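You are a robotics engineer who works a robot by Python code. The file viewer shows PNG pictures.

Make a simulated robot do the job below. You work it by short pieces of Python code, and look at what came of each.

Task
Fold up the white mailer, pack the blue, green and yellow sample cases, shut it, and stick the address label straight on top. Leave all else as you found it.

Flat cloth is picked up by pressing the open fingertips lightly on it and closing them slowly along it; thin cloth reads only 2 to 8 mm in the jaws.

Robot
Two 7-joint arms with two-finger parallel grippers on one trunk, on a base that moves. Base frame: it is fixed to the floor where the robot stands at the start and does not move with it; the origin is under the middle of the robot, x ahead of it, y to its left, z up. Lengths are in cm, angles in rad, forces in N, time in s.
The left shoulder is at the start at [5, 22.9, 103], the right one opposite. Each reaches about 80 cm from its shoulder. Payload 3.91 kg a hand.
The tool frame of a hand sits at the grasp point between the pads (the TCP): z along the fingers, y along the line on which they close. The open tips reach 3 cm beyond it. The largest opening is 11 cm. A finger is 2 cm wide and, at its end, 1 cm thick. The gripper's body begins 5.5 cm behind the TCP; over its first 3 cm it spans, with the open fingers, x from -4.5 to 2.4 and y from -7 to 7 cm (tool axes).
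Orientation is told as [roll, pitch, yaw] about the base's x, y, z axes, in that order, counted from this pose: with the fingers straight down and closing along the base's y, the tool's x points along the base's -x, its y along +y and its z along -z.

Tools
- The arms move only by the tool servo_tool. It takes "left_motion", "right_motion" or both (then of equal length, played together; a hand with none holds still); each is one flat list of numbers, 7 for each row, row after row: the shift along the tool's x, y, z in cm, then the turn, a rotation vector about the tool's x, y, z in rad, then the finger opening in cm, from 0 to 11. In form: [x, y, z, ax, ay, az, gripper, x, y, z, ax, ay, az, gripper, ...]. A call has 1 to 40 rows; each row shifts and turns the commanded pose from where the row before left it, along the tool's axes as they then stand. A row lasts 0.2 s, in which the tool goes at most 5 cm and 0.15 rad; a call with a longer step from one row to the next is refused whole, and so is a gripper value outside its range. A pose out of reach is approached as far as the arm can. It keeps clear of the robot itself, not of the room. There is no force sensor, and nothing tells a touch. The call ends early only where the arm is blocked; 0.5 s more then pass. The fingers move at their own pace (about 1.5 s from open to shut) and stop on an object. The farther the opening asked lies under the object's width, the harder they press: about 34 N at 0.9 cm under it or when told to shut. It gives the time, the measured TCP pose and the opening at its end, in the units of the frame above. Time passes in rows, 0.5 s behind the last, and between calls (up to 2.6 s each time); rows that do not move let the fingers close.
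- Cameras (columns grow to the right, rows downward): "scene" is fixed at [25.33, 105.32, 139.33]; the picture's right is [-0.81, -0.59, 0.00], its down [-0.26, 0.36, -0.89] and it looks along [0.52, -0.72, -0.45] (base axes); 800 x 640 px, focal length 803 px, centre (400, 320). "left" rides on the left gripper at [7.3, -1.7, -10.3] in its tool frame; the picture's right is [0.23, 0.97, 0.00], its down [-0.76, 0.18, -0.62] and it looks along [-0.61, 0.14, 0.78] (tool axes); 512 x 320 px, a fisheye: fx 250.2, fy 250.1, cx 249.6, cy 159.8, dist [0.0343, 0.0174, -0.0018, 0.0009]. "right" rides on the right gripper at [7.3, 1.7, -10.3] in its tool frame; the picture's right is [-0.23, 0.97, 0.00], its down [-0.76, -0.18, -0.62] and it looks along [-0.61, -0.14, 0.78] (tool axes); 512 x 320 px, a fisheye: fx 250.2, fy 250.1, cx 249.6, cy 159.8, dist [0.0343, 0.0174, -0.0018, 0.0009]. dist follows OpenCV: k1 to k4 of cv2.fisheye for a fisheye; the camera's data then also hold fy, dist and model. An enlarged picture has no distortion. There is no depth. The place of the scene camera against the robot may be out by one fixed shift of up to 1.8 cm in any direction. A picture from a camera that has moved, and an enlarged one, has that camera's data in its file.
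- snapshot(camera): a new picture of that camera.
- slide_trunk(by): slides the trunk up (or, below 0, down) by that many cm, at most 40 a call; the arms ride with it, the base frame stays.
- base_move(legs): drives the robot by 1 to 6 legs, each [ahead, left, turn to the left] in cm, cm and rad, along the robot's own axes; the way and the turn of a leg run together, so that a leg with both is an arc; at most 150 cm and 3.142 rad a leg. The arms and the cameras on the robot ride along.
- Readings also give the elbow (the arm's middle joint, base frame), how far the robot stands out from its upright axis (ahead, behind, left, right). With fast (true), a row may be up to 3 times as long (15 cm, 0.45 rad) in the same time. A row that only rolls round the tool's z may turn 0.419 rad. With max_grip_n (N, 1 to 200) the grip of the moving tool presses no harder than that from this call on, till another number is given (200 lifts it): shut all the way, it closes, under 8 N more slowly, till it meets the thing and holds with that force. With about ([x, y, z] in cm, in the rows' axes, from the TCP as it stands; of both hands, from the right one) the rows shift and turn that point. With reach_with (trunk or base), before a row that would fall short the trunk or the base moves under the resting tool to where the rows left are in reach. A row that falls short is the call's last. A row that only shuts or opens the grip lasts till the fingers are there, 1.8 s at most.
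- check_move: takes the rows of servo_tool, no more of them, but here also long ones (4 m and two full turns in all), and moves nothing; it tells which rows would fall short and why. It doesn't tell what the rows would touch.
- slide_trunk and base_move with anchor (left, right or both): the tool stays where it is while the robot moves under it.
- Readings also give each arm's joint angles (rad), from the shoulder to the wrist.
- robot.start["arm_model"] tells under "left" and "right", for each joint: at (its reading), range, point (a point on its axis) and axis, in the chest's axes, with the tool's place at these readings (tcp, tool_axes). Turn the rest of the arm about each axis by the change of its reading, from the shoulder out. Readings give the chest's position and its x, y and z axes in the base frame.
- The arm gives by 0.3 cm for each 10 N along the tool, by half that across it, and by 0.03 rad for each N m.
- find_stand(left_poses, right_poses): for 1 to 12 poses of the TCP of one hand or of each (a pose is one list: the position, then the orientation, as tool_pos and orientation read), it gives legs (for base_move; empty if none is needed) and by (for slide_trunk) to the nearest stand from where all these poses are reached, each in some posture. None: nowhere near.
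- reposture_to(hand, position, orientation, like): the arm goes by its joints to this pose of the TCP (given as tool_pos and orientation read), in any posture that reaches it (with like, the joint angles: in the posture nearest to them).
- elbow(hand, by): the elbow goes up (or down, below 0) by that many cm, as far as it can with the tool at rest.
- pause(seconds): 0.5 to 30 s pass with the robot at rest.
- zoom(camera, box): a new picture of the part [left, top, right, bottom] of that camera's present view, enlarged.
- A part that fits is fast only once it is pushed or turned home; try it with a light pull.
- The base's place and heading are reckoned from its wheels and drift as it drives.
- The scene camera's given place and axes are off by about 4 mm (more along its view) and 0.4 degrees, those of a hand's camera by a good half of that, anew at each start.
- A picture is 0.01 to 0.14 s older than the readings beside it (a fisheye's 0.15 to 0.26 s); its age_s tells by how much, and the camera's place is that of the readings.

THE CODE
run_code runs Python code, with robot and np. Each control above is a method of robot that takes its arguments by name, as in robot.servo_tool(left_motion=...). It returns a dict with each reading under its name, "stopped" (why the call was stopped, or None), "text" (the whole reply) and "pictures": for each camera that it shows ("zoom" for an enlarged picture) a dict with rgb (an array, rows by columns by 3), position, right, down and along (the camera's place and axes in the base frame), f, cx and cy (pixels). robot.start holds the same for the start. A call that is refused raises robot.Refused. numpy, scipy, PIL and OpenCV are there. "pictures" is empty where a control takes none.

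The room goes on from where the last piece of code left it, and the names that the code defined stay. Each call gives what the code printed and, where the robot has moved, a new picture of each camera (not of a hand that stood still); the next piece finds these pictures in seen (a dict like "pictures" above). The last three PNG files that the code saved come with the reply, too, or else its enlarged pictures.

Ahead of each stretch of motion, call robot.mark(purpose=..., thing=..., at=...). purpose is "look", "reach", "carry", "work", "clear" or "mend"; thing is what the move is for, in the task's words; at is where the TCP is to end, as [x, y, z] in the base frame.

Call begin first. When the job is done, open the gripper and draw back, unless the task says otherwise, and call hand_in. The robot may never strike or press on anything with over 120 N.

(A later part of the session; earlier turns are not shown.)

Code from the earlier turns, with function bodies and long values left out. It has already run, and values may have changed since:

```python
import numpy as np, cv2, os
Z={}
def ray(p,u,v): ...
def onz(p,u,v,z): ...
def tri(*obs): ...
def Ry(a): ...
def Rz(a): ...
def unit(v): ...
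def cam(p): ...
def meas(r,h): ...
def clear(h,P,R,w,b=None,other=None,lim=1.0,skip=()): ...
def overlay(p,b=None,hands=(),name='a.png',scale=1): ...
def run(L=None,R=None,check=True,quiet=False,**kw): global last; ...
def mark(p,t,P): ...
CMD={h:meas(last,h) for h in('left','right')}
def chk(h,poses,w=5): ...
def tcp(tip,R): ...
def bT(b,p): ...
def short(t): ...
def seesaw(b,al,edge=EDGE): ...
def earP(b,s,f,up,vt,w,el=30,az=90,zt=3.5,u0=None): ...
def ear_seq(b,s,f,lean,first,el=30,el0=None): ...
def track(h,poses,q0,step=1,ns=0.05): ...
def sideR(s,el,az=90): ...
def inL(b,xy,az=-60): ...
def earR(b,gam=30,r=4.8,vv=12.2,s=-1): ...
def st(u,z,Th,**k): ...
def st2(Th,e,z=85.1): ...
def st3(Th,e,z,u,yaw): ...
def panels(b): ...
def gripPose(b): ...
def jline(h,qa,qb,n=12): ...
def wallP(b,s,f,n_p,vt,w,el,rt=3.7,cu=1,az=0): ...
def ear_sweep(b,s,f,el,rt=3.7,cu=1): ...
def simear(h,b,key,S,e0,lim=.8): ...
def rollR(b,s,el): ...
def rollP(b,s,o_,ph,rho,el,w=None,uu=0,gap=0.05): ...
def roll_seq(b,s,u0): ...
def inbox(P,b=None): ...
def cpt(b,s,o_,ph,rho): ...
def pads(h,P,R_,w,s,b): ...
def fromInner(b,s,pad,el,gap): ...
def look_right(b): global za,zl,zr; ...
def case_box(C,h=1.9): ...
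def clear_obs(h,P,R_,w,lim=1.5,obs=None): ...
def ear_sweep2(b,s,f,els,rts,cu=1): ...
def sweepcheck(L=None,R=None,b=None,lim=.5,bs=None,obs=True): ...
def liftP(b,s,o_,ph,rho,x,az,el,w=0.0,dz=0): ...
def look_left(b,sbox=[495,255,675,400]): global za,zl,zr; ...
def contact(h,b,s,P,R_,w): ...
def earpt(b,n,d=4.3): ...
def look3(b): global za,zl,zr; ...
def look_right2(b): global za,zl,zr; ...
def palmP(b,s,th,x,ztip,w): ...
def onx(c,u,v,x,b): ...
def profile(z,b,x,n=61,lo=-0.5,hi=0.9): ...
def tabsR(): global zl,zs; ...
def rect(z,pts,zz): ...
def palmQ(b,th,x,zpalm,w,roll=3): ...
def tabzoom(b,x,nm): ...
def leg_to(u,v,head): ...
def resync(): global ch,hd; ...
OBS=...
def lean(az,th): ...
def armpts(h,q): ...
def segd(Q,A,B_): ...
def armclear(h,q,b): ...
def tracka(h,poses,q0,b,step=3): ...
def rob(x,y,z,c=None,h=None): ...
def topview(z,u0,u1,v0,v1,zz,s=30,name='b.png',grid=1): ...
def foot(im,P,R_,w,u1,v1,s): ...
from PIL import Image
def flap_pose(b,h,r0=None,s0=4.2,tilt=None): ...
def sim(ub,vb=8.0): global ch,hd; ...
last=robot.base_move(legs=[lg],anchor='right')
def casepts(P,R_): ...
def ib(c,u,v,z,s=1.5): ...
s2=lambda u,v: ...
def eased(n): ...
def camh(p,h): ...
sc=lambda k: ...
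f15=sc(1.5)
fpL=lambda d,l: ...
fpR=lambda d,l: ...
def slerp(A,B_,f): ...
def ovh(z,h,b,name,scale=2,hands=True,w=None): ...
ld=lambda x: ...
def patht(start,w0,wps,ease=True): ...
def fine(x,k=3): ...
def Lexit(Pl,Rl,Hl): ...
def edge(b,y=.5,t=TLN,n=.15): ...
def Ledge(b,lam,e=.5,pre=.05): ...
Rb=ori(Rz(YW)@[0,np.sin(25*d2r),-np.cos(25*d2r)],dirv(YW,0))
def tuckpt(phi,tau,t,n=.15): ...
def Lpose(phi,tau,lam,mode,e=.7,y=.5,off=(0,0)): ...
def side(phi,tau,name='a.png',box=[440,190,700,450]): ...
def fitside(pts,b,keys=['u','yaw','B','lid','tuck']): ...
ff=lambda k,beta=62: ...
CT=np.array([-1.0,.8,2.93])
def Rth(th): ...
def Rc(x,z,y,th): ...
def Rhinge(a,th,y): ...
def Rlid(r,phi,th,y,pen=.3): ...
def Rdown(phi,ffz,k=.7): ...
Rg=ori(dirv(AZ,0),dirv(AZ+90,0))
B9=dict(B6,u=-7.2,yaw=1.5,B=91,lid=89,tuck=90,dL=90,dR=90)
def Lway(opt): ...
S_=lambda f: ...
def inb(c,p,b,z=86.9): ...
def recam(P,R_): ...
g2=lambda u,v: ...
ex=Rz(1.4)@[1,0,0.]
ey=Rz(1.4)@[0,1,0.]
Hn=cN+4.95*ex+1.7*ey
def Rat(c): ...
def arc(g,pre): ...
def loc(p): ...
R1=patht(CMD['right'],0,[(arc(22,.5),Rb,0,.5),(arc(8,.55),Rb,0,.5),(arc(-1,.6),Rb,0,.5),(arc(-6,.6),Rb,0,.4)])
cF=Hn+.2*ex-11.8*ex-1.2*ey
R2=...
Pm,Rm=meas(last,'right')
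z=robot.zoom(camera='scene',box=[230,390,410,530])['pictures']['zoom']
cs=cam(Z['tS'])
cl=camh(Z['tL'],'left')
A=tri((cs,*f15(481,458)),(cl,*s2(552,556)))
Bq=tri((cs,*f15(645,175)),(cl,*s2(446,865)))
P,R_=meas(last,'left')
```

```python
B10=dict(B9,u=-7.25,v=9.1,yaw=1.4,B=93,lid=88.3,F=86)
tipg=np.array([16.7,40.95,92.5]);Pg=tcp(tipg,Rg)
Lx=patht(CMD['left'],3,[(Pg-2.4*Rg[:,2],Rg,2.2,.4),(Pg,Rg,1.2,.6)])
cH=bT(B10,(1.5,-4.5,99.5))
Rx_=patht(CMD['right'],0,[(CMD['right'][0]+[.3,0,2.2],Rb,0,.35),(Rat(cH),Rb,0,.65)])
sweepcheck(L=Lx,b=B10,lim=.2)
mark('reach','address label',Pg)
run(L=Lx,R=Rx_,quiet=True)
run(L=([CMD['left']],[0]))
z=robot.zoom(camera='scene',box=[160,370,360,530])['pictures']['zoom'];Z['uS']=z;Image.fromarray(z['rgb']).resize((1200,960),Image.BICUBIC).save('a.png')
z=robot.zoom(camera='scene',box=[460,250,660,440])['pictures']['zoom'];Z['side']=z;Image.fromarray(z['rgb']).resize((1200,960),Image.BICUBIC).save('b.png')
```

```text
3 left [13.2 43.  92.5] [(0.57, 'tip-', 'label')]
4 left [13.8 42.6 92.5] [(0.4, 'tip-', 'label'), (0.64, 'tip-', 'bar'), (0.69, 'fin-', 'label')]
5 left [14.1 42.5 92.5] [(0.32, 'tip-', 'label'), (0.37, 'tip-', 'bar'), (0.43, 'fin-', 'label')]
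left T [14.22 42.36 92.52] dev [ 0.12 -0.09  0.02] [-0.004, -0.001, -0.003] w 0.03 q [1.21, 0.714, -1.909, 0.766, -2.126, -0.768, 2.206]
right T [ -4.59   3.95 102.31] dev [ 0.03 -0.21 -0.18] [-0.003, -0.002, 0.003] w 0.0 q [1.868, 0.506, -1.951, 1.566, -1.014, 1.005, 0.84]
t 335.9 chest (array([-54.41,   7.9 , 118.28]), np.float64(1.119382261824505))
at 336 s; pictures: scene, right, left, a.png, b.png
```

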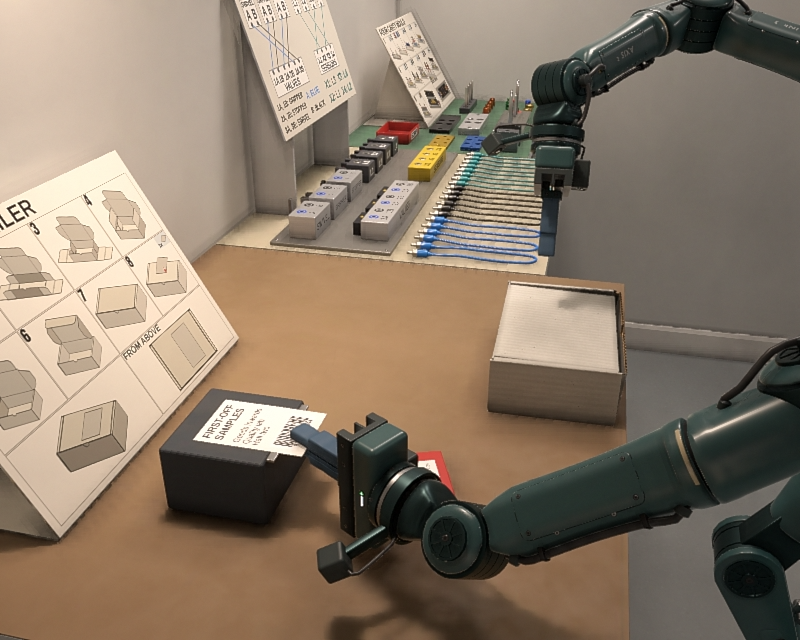

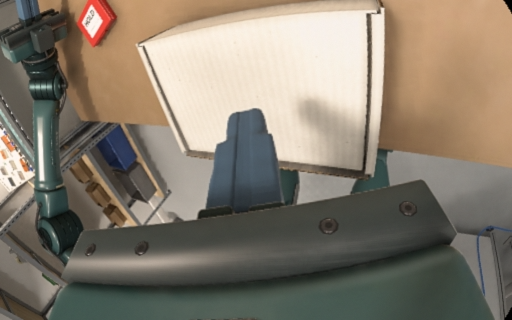

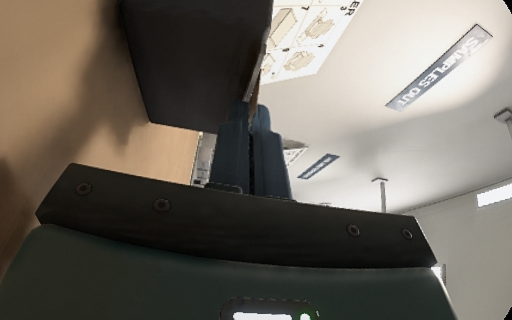

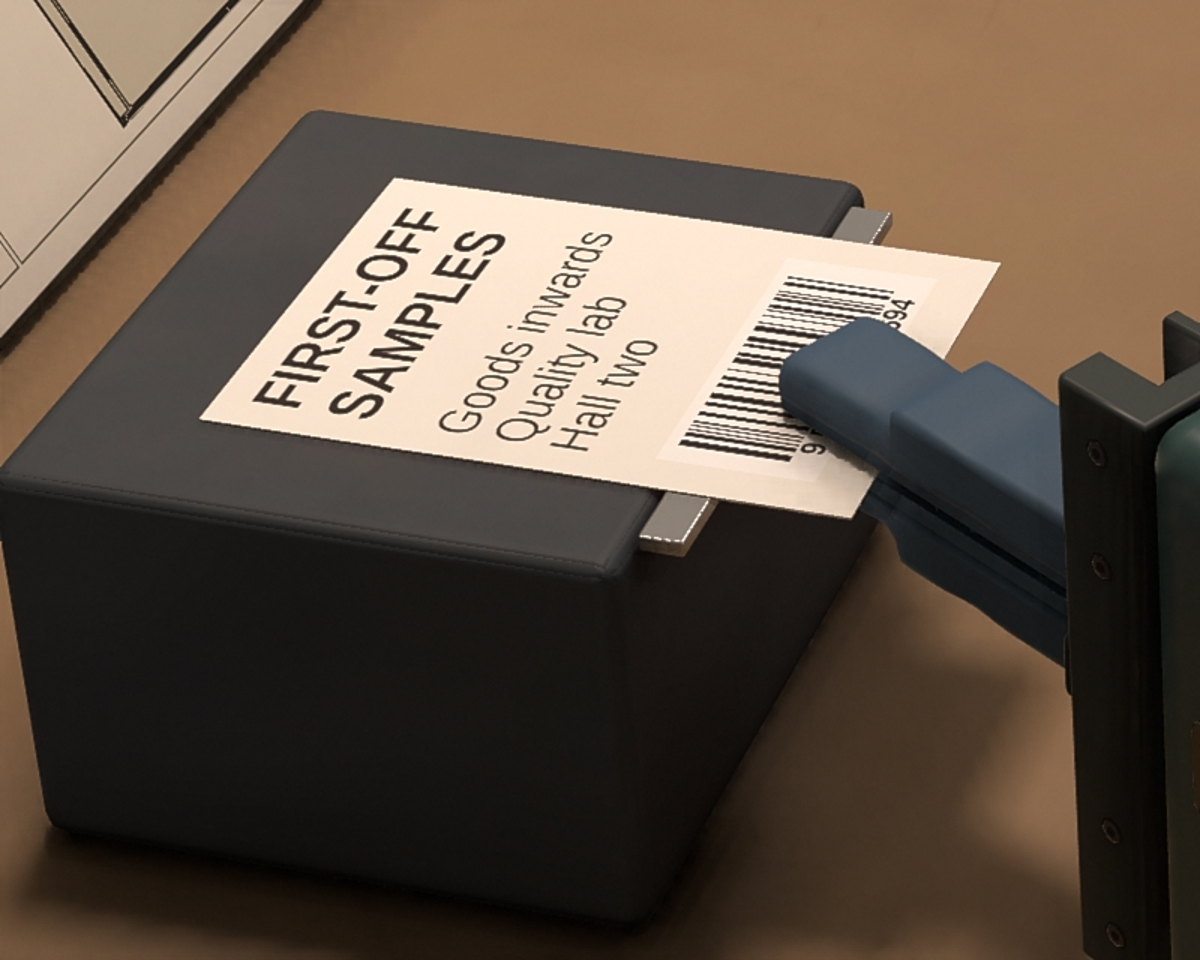

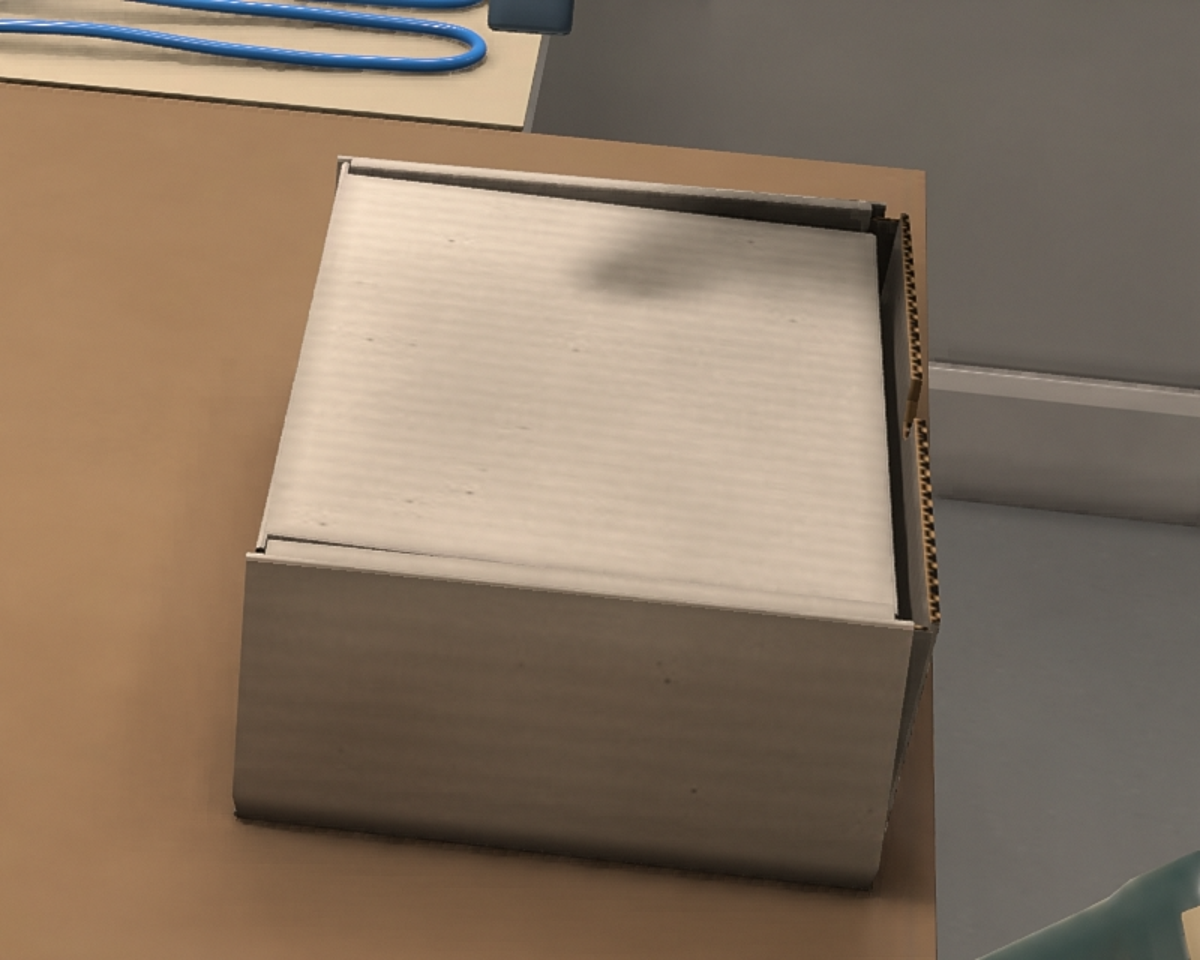

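```python
Lx=patht(CMD['left'],0,[(Pg+[-.5,0,.8],Rg,0,.45),(Pg+[-3,0,3.6],Rg,0,.7)])
mark('carry','address label',Lx[0][-1][0])
run(L=Lx)
z=robot.zoom(camera='scene',box=[160,350,380,530])['pictures']['zoom'];Z['vS']=z;Image.fromarray(z['rgb']).resize((1200,960),Image.BICUBIC).save('a.png')
z=robot.zoom(camera='left',box=[170,0,330,160])['pictures']['zoom'];Z['vL']=z;Image.fromarray(z['rgb']).resize((1024,1024),Image.BICUBIC).save('b.png')
```

```text
left T [11.   42.4  96.03] dev [-0.11 -0.05 -0.07] [-0.003, 0.005, -0.002] w 0.02 q [1.276, 0.915, -1.868, 1.115, -2.087, -0.639, 2.066]
right T [ -4.56   3.95 102.29] dev [ 0.06 -0.22 -0.2 ] [-0.003, -0.002, 0.003] w 0.0 q [1.868, 0.506, -1.951, 1.566, -1.014, 1.005, 0.84]
t 337.8 chest (array([-54.38,   7.91, 118.27]), np.float64(1.119382261824505))
at 338 s; pictures: scene, left, a.png, b.png
```

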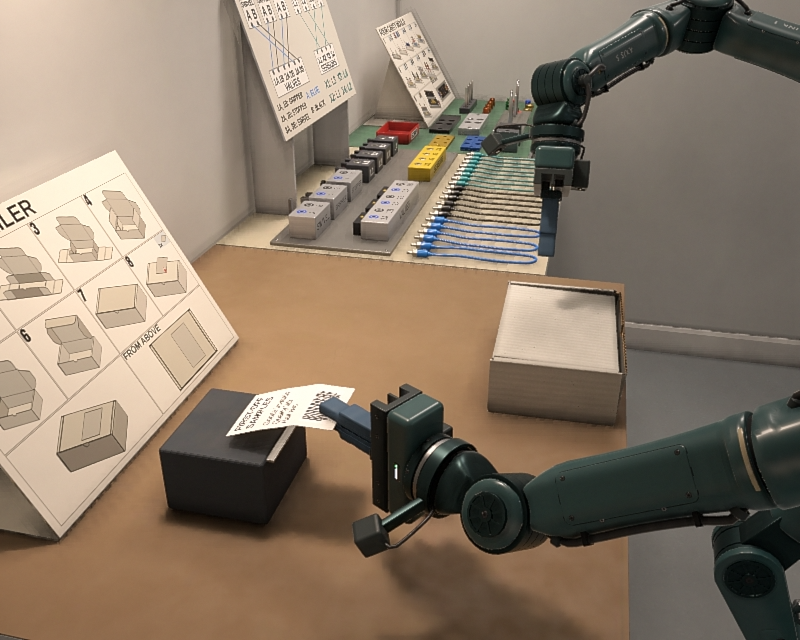

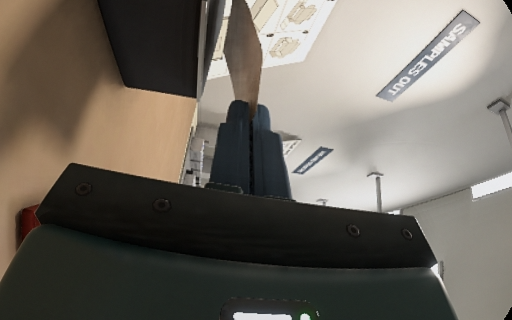

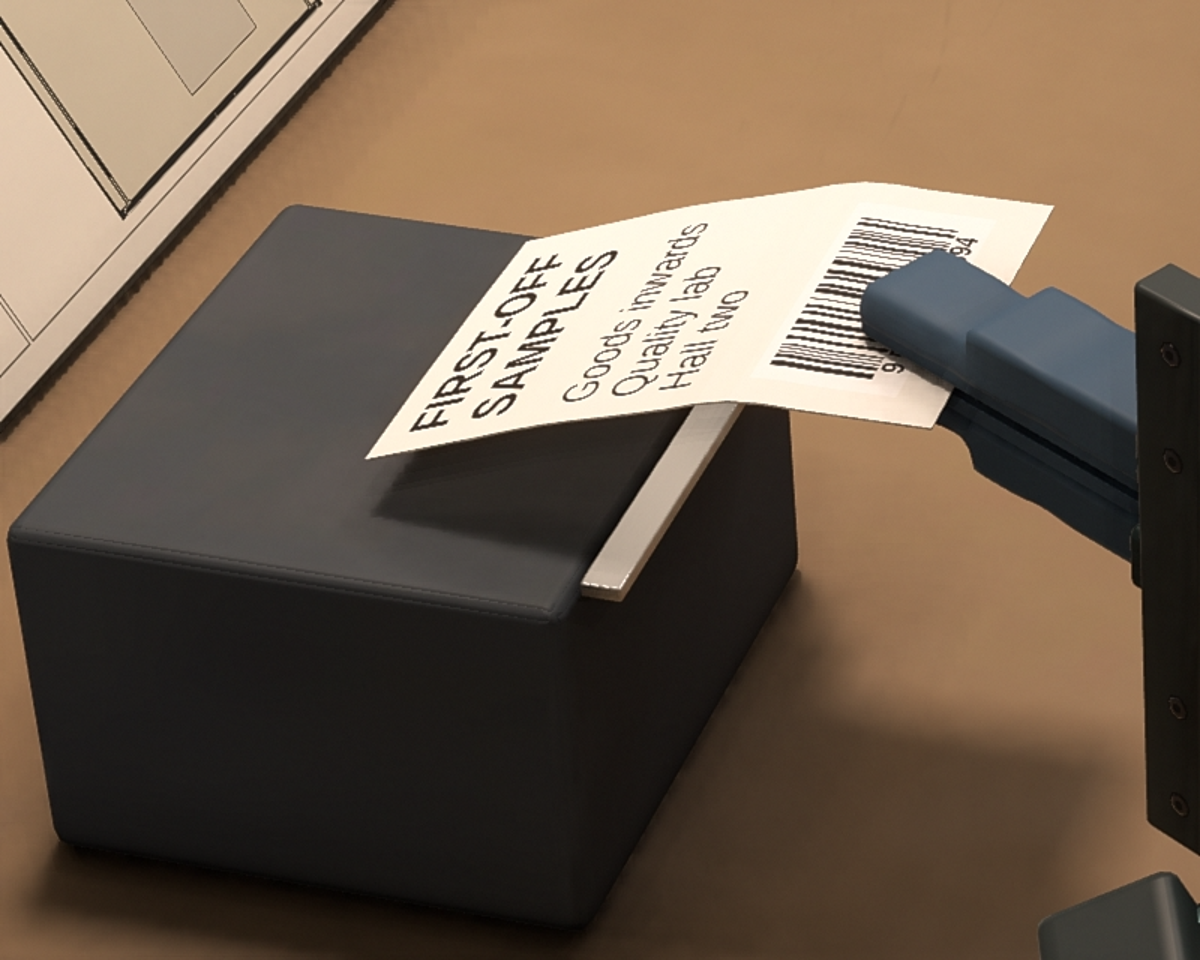

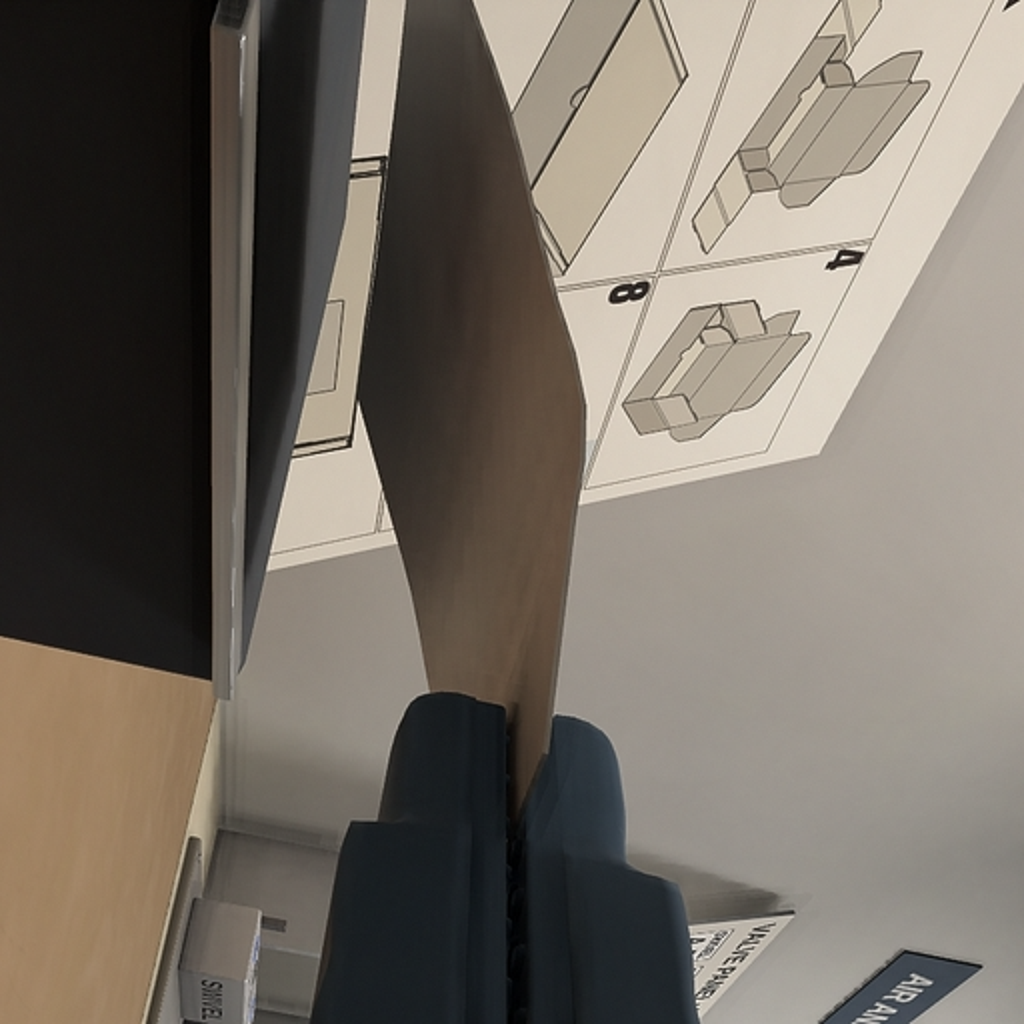

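```python
cs=cam(Z['vS']);cl=camh(Z['vL'],'left');P,R_=meas(last,'left');tip=P+3*R_[:,2];print('tip',tip)
zl=tip[2]+.05
nl,nr=onz(cs,*f15(933,428),zl),onz(cs,*f15(1054,206),zl);print('near',nl,nr,np.degrees(np.arctan2(-(nl-nr)[0],(nl-nr)[1])))
print('far right',tri((cs,*f15(526,241)),(cl,*s2(358,402))),'joint1 left',tri((cs,*f15(737,402)),(cl,*s2(584,400))))
def onv(c,u,v,vv):
    o,d=ray(c,u,v);return o+d*(vv-o[1])/d[1]
print('left edge',[np.round(onv(cs,*f15(*p),nl[1]),2) for p in[(737,402),(545,425),(366,459)]]);print('right edge',[np.round(onv(cs,*f15(*p),nr[1]),2) for p in[(862,182),(690,206),(526,241)]])
cb=cam(Z['side'])
pts={'bl':((268,536),92.42),'br':((348,174),92.42),'fr':((876,235),92.05),'fl':((897,616),92.05)}
Q={k:onz(cb,*f15(*p),zz+.1) for k,(p,zz) in pts.items()};print({k:np.round(v,2) for k,v in Q.items()})
print('yaw',[np.degrees(np.arctan2(-(Q[a]-Q[b])[0],(Q[a]-Q[b])[1])) for a,b in(('bl','br'),('fl','fr'))],'centre',np.mean(list(Q.values()),0))
z=robot.zoom(camera='right',box=[120,0,400,200])['pictures']['zoom'];Z['wR']=z;ovh(z,'right',B10,'a.png',hands=False)
```

```text
tip [13.59 40.9  96.02]
near [12.08 43.89 96.07] [12.13 36.2  96.07] 0.3927902353708948
far right (array([23.3 , 36.26, 93.59]), [0.09156149759690019, 0.09156149759690456]) joint1 left (array([15.78, 44.33, 96.14]), [0.22208409942552093, 0.22208409942553103])
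left edge [array([15.76, 43.89, 96.03]), array([19.53, 43.89, 94.93]), array([23.19, 43.89, 93.57])]
right edge [array([16.03, 36.2 , 96.05]), array([19.66, 36.2 , 94.98]), array([23.24, 36.2 , 93.63])]
{'bl': array([-0.17, 19.63, 92.52]), 'br': array([ 0.45, -1.74, 92.52]), 'fr': array([-14.1 ,  -1.9 ,  92.15]), 'fl': array([-14.66,  19.29,  92.15])}
yaw [np.float64(1.6674029844822602), np.float64(1.5280487256176487)] centre [-7.12  8.82 92.33]
at 338 s; pictures: a.png
```

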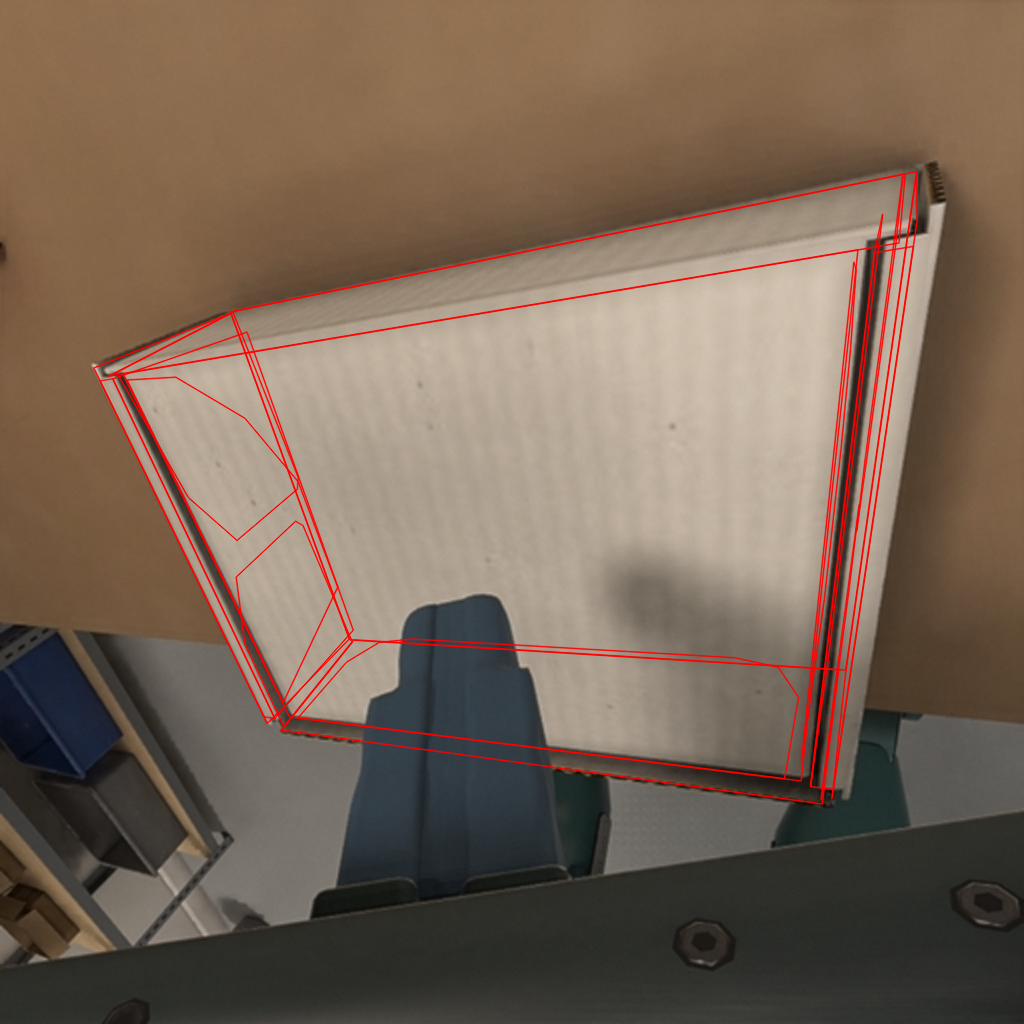

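```python
BLd=dict(B10,u=-7.12,v=9.05,yaw=1.6)
OBS.pop('label',None)
def Llab(xnear,znear,al,yc=-2.0,dyaw=0):
    A=Rz(1.4+dyaw)@Ry(al);R_=A@Rg
    near=bT(BLd,(xnear,yc,znear));tip=near+A@np.array([1.45,.68,-.04])
    return tcp(tip,R_),R_
Ph,Rh=Llab(5.8-11.1,96.1,0)
Lx=patht(CMD['left'],0,[(np.array([3,37,98.3]),Rg,0,.6),(np.array([-9.5,21,98.6]),Rh,0,1.0),(Ph+[-.1,1.6,1.0],Rh,0,.7),(Ph,Rh,0,.45)])
print(Ph,short(chk('left',Lx[0])));sweepcheck(L=Lx,b=BLd,lim=1.5)
q=tracka('left',Lx[0]+[Llab(-5.55,93.85,8)],last['left_joint angles'],BLd,step=3)
print(clear('left',*Llab(-5.55,93.85,8),0,BLd,lim=1.5))
```

```text
[-13.56   9.05  96.06] ok
8 left [-10.1  19.9  98.6] [(0.84, 'body', 'oL'), (0.85, 'body', 'front'), (1.05, 'body', 'eFL'), (1.13, 'body', 'rL')]
9 left [-11.7  16.4  98.2] [(0.44, 'body', 'front'), (0.45, 'body', 'oL'), (0.64, 'body', 'eFL'), (0.76, 'body', 'rL')]
10 left [-13.   13.2  97.7] [(1.0, 'body', 'front')]
0 [10. 42. 97.] [ 1.27  0.96 -1.84  1.22 -2.05 -0.6   1.99] 0.0 elb [-32.  56. 112.] [36.3 37.9 26.8 26.6]
3 [ 2. 36. 98.] [ 1.1   1.16 -1.62  1.72 -1.66 -0.45  1.41] 0.0 elb [-38.  59. 112.] [38.5 42.8 21.8 21.6]
6 [-6. 26. 99.] [ 0.97  1.15 -1.6   2.1  -1.06 -0.63  0.63] 0.0 elb [-38.  59. 110.] [38.2 42.1 14.3 14.1]
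9 [-12.  16.  98.] [ 0.9   0.89 -1.66  2.25 -0.86 -0.94  0.23] 0.0 elb [-34.  54. 105.] [34.4 34.8 11.3 11.1]
12 [-14.  10.  97.] [ 0.82  0.66 -1.67  2.19 -0.85 -1.08  0.09] 0.0 elb [-31.  49. 101.] [28.6 27.7 11.4 11.2]
15 [-14.   9.  94.] [ 0.79  0.63 -1.65  2.17 -0.72 -1.07  0.08] 0.0 elb [-32.  48. 100.] [27.9 26.9 11.3 11.1]
[(0.23, 'fin-', 'lid'), (0.3, 'fin-', 'front'), (0.38, 'tip-', 'lid'), (0.39, 'fin-', 'tuck'), (0.94, 'tip-', 'tuck'), (1.1, 'tip-', 'front'), (1.4, 'tip+', 'lid')]
at 338 s; pictures: scene
```

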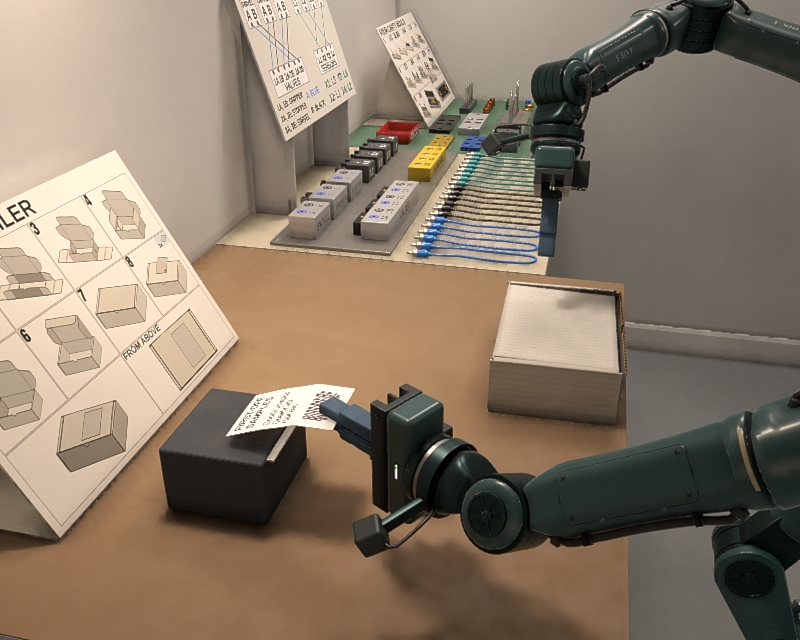

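```python
Lx=patht(CMD['left'],0,[(np.array([0.5,37.5,98.]),Rg,0,.65),(np.array([-12.6,22,98.3]),Rh,0,1.05),(Ph+[-.1,1.8,.9],Rh,0,.65),(Ph,Rh,0,.45)])
t=short(chk('left',Lx[0]));print(t);sweepcheck(L=Lx,b=BLd,lim=1.5)
m=min(min([x[0] for x in clear('left',*p,0,BLd,lim=3)] or [3]) for p in fine(Lx)[0]);print(m)
if t=='ok' and m>1.2:
    mark('carry','address label',Ph)
    run(L=Lx)
    z=robot.zoom(camera='scene',box=[470,250,670,410])['pictures']['zoom'];Z['xS']=z;Image.fromarray(z['rgb']).resize((1200,960),Image.BICUBIC).save('a.png')
    z=robot.zoom(camera='right',box=[120,0,400,200])['pictures']['zoom'];Z['xR']=z;Image.fromarray(z['rgb']).resize((1024,1024),Image.BICUBIC).save('b.png')
```

```text
ok
10 left [-13.5  14.2  97.6] [(1.47, 'body', 'front')]
1.31
left T [-13.85   9.1   96.13] dev [-0.28  0.05  0.07] [-0.005, 0.004, 0.0] w 0.02 q [0.901, 0.62, -1.766, 2.168, -0.848, -1.148, 0.154]
right T [ -4.56   3.96 102.3 ] dev [ 0.06 -0.2  -0.19] [-0.003, -0.002, 0.003] w 0.0 q [1.868, 0.506, -1.951, 1.566, -1.014, 1.005, 0.84]
t 341.3 chest (array([-54.38,   7.91, 118.25]), np.float64(1.119382261824505))
at 341 s; pictures: scene, left, a.png, b.png
```

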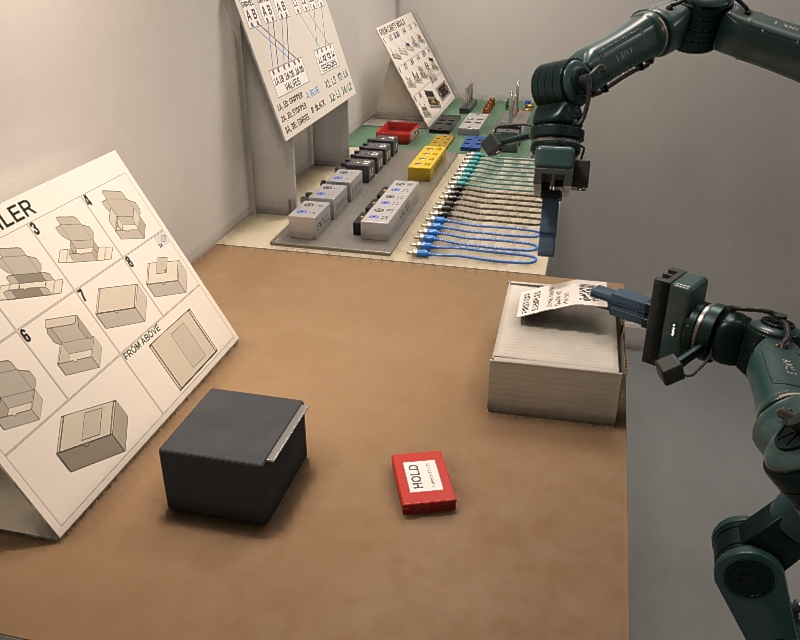

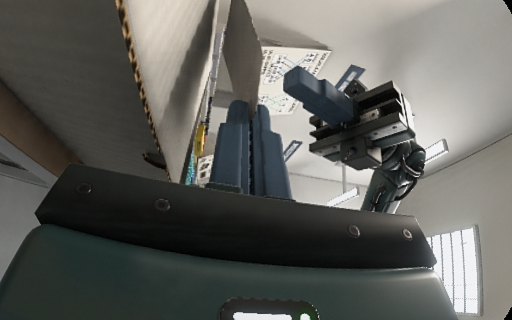

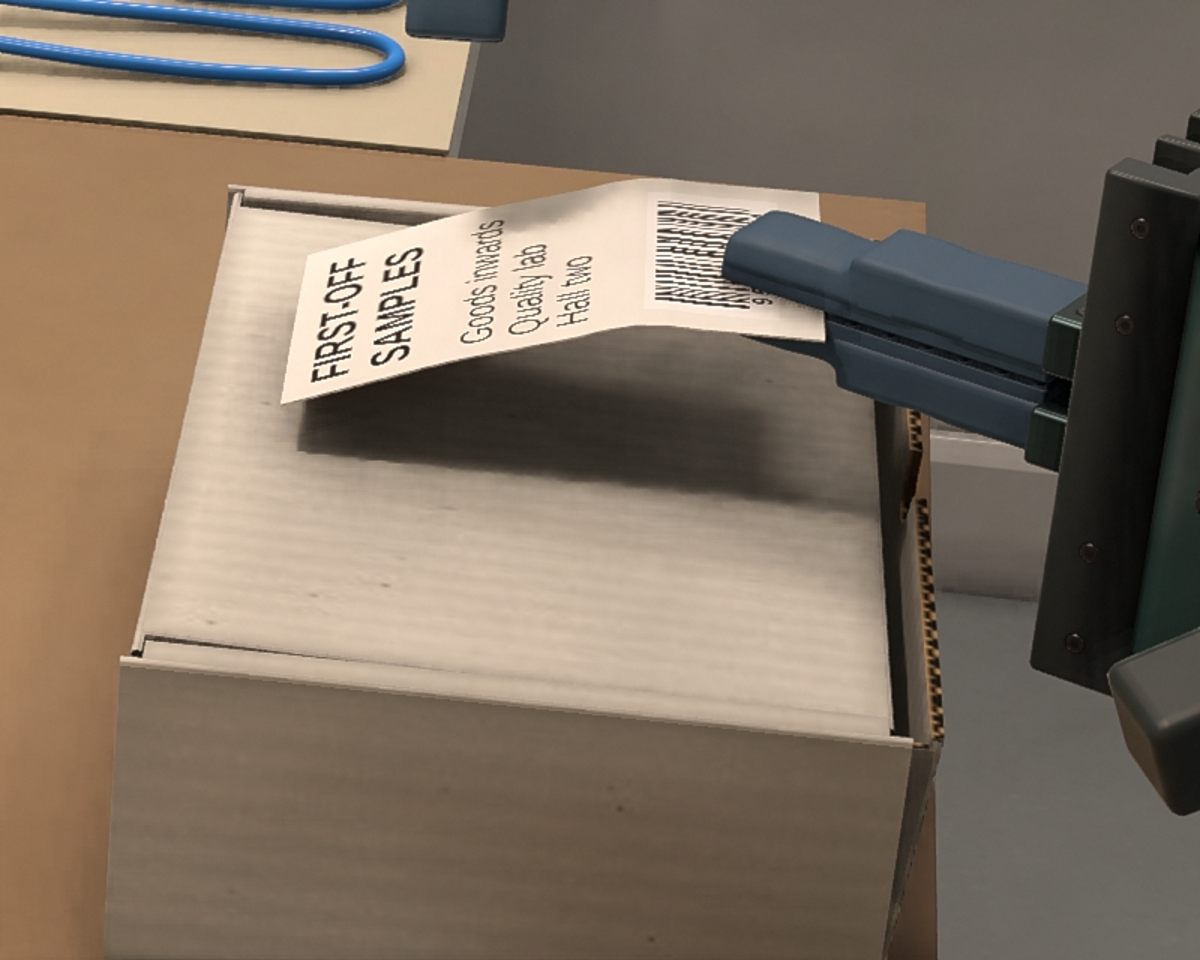

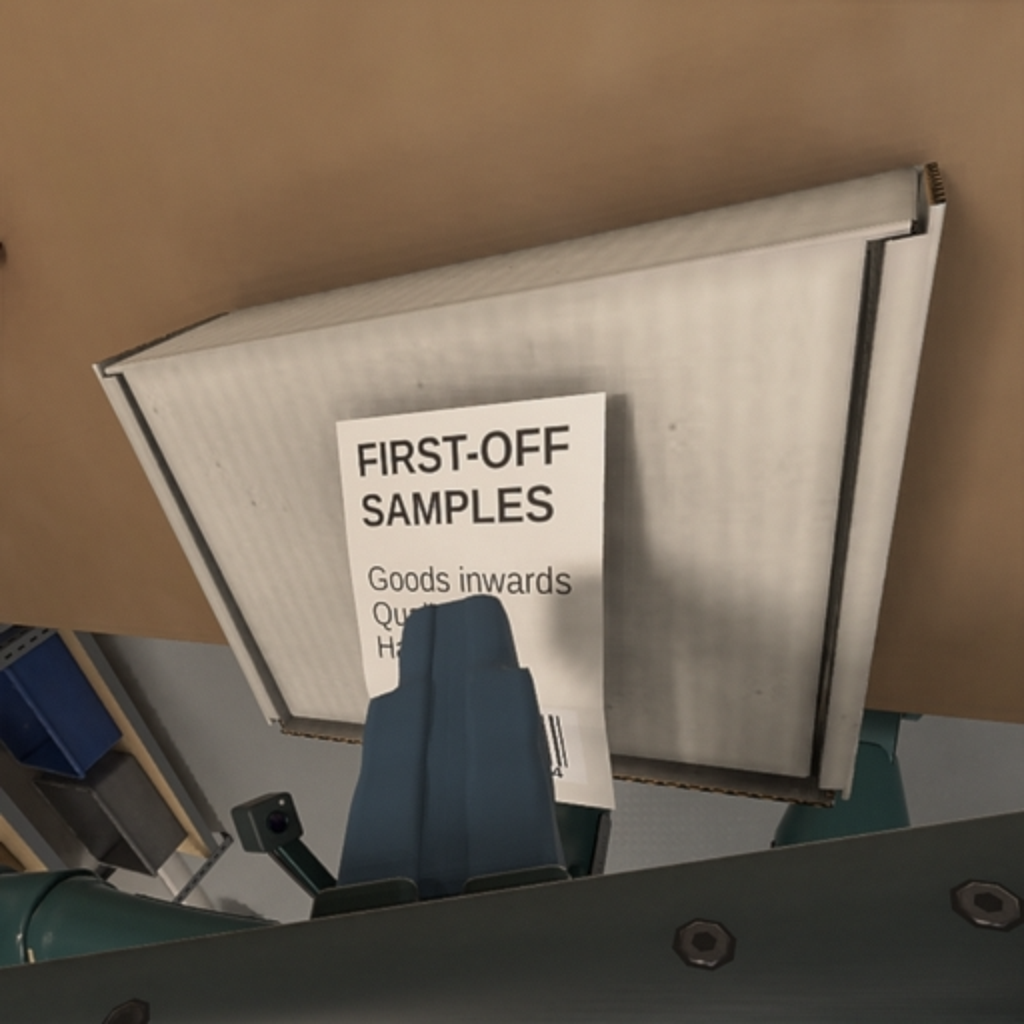

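```python
cs=cam(Z['xS']);cr=camh(Z['xR'],'right')
def T2(a,b): x,e=tri((cs,*f15(*a)),(cr,*s2(*b)));return x,round(e[0],2)
Lb={k:T2(*v) for k,v in {'farL':((281,404),(336,422)),'farR':((308,255),(606,392)),'nearR':((818,192),(615,808))}.items()}
Ld={k:T2(*v) for k,v in {'bl':((145,634),(121,374)),'br':((240,207),(867,241)),'fl':((892,732),(291,716))}.items()}
print(Lb);print(Ld)
bl,br,fl=Ld['bl'][0],Ld['br'][0],Ld['fl'][0];yv=unit(bl-br);xv=unit((bl-fl)-yv*((bl-fl)@yv));zv=np.cross(xv,yv);C0=(br+fl)/2
print('lid centre',C0,'yaw',np.degrees(np.arctan2(-yv[0],yv[1])),np.degrees(np.arctan2((bl-fl)[1],(bl-fl)[0])),'size',np.linalg.norm(bl-br),np.linalg.norm(bl-fl))
Lq={k:np.array([(v[0]-C0)@xv,(v[0]-C0)@yv,(v[0]-C0)@zv]) for k,v in Lb.items()};print(Lq)
print('label yaw vs lid',np.degrees(np.arctan2(-(Lq['farL']-Lq['farR'])[0],(Lq['farL']-Lq['farR'])[1])),np.degrees(np.arctan2((Lq['farR']-Lq['nearR'])[1],(Lq['farR']-Lq['nearR'])[0])))
```

```text
{'farL': (array([-1.82, 11.01, 93.71]), 0.02), 'farR': (array([-1.58,  3.35, 93.74]), 0.02), 'nearR': (array([-12.54,   3.06,  96.31]), 0.04)}
{'bl': (array([-0.17, 19.66, 92.59]), 0.01), 'br': (array([ 0.46, -1.58, 92.58]), 0.0), 'fl': (array([-14.67,  19.25,  92.12]), 0.01)}
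lid centre [-7.11  8.84 92.35] yaw 1.692452267076148 1.6426472885428658 size 21.24752142703407 14.511268490429691
{'farL': array([5.39, 2.02, 1.18]), 'farR': array([ 5.41, -5.65,  1.22]), 'nearR': array([-5.47, -5.61,  4.15])}
label yaw vs lid 0.09158050822061327 -0.1945500874044707
at 341 s; pictures: none, as the robot has not moved
```

```python
Lx=patht(CMD['left'],0,[(*Llab(-4.92,95.3,0,-2.15),0,.45),(*Llab(-4.92,94.9,0,-2.15),0,.3),(*Llab(-5.15,94.3,4,-2.15),0,.4),(*Llab(-5.3,93.75,8,-2.15),0,.45)])
Rv0=lean(1.6,0)
def lidz(x): return 92.13+(x+4.3)*.032
def Rpress(x,dz): return tcp(bT(BLd,(x,-2.0,lidz(x)+dz)),Rv0)
Rx_=patht(CMD['right'],0,[(Rpress(3.7,4.5),slerp(Rb,Rv0,.7),3,.8),(Rpress(3.9,1.4),Rv0,3.6,.8)])
sweepcheck(L=Lx,R=Rx_,b=BLd,lim=.15,obs=False)
mark('carry','address label',Lx[0][-1][0])
run(L=Lx,R=Rx_)
z=robot.zoom(camera='scene',box=[470,250,670,410])['pictures']['zoom'];Z['yS']=z;Image.fromarray(z['rgb']).resize((1200,960),Image.BICUBIC).save('a.png')
z=robot.zoom(camera='left',box=[170,0,330,160])['pictures']['zoom'];Image.fromarray(z['rgb']).resize((900,900),Image.BICUBIC).save('b.png')
```

```text
8 left [-13.6   8.9  93.9] [(0.12, 'fin-', 'lid')]
left T [-13.54   8.87  93.88] dev [ 0.01 -0.03  0.01] [0.001, -0.001, 0.003] w 0.02 q [0.908, 0.607, -1.761, 2.157, -0.705, -1.131, 0.159]
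right T [-3.13  6.91 96.6 ] dev [ 0.03 -0.25 -0.19] [0.001, -0.001, 0.0] w 3.57 q [1.861, 0.122, -2.112, 1.309, -1.134, 1.185, 1.012]
t 343.7 chest (array([-54.37,   7.91, 118.3 ]), np.float64(1.119382261824505))
at 344 s; pictures: scene, right, left, a.png, b.png
```

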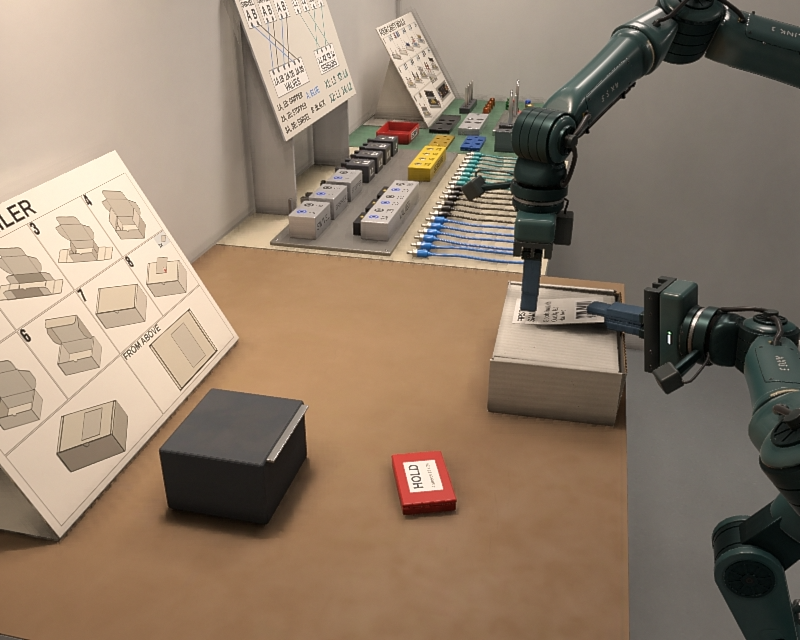

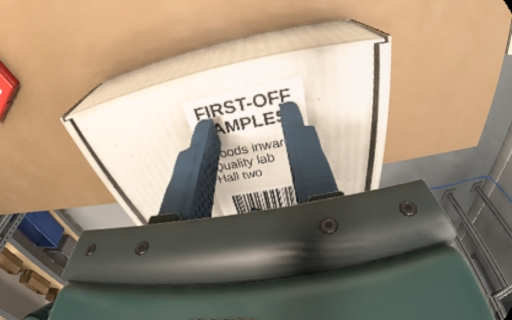

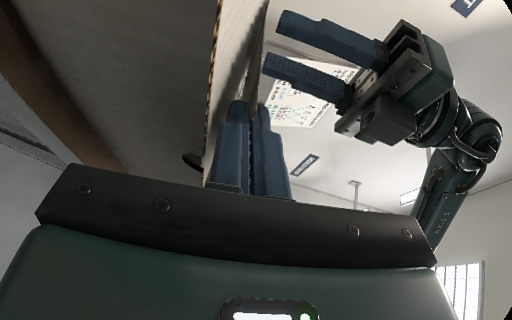

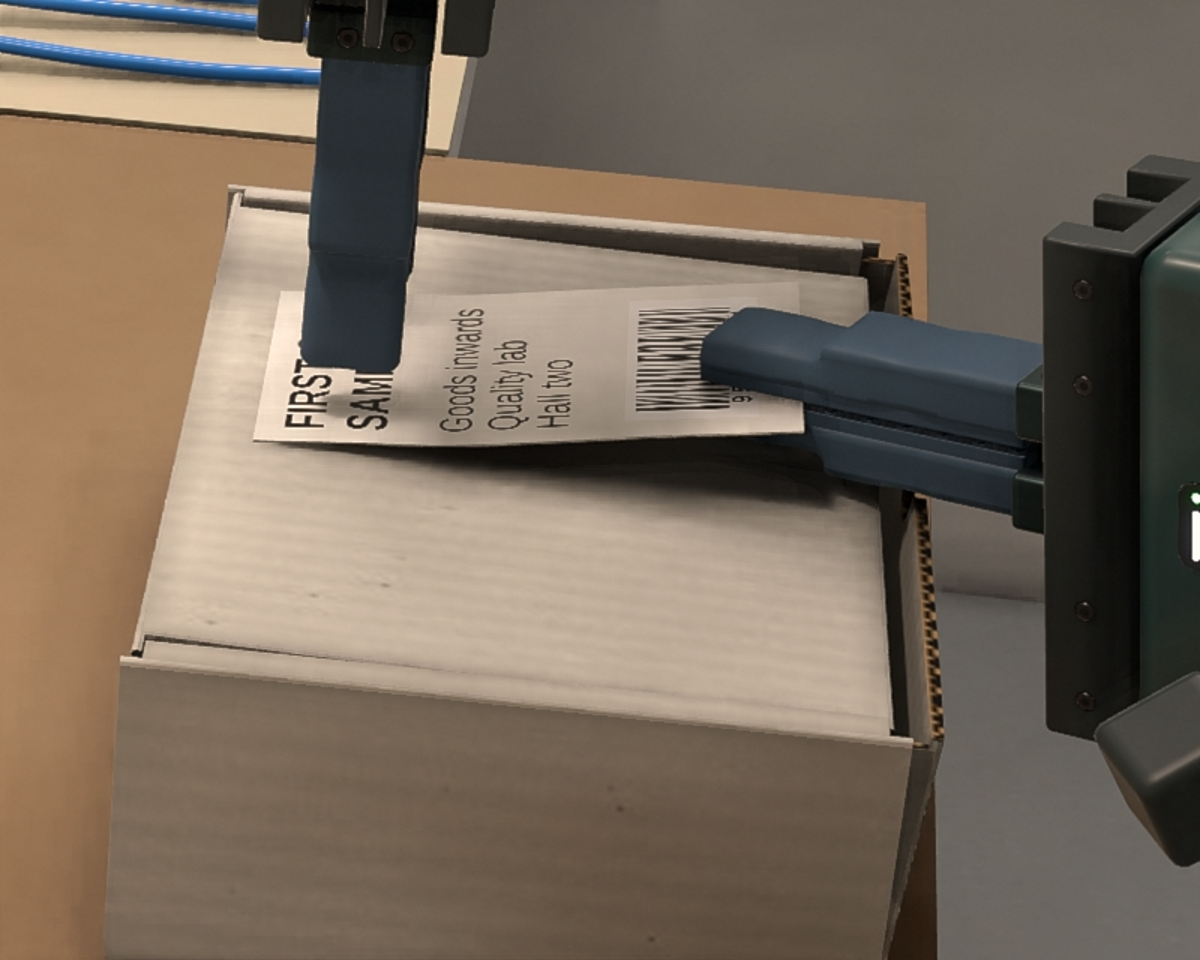

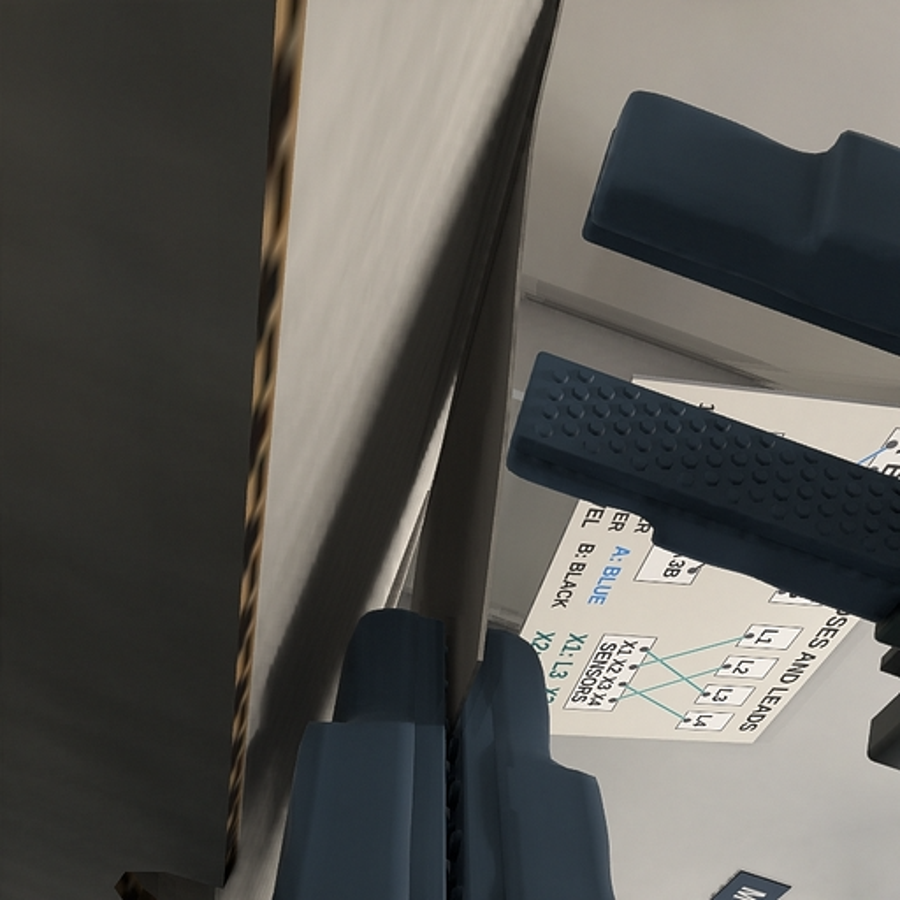

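```python
mark('work','address label',Rpress(3.9,-.3))
run(R=patht(CMD['right'],3.6,[(Rpress(3.9,.5),Rv0,3.6,.3),(Rpress(3.9,-.3),Rv0,3.6,.5)]))
Pl,Rl=CMD['left'];up=Rl[:,1]
Lo=([(Pl+.2*up,Rl),(Pl+.38*up,Rl),(Pl+.38*up,Rl)],[.8]*3)
Pe=Pl+.38*up
Lx=patht((Pe,Rl),.8,[(Pe-2.6*Rl[:,2],Rl,.8,.6),(Pe-4.5*Rl[:,2]+[0,1.5,.6],Rl,1,.4)])
print(short(chk('left',Lo[0]+Lx[0])))
mark('clear','address label',Lx[0][-1][0])
run(L=(Lo[0]+Lx[0],Lo[1]+Lx[1]))
z=robot.zoom(camera='scene',box=[470,250,670,410])['pictures']['zoom'];Z['yS']=z;Image.fromarray(z['rgb']).resize((1200,960),Image.BICUBIC).save('a.png')
z=robot.zoom(camera='left',box=[140,0,320,180])['pictures']['zoom'];Image.fromarray(z['rgb']).resize((900,900),Image.BICUBIC).save('b.png')
```

```text
left T [-13.52   8.87  93.89] dev [ 0.03 -0.03  0.02] [0.001, -0.001, 0.003] w 0.02 q [0.908, 0.607, -1.761, 2.155, -0.707, -1.129, 0.161]
right T [-3.21  6.99 95.36] dev [-0.04 -0.17  0.27] [0.0, -0.007, -0.001] w 3.57 q [1.838, 0.119, -2.122, 1.309, -1.15, 1.162, 1.019]
t 344.9 chest (array([-54.44,   7.9 , 118.31]), np.float64(1.119382261824505))
ok
left T [-17.35  12.73  95.43] dev [0.07 0.17 0.04] [0.0, -0.003, 0.002] w 0.86 q [0.88, 0.759, -1.812, 2.335, -0.785, -1.168, 0.15]
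right T [-3.22  6.99 95.36] dev [-0.05 -0.17  0.27] [0.0, -0.007, -0.001] w 3.57 q [1.836, 0.119, -2.124, 1.309, -1.152, 1.159, 1.019]
t 347.8 chest (array([-54.62,   8.01, 118.46]), np.float64(1.119382261824505))
at 348 s; pictures: scene, right, left, a.png, b.png
```

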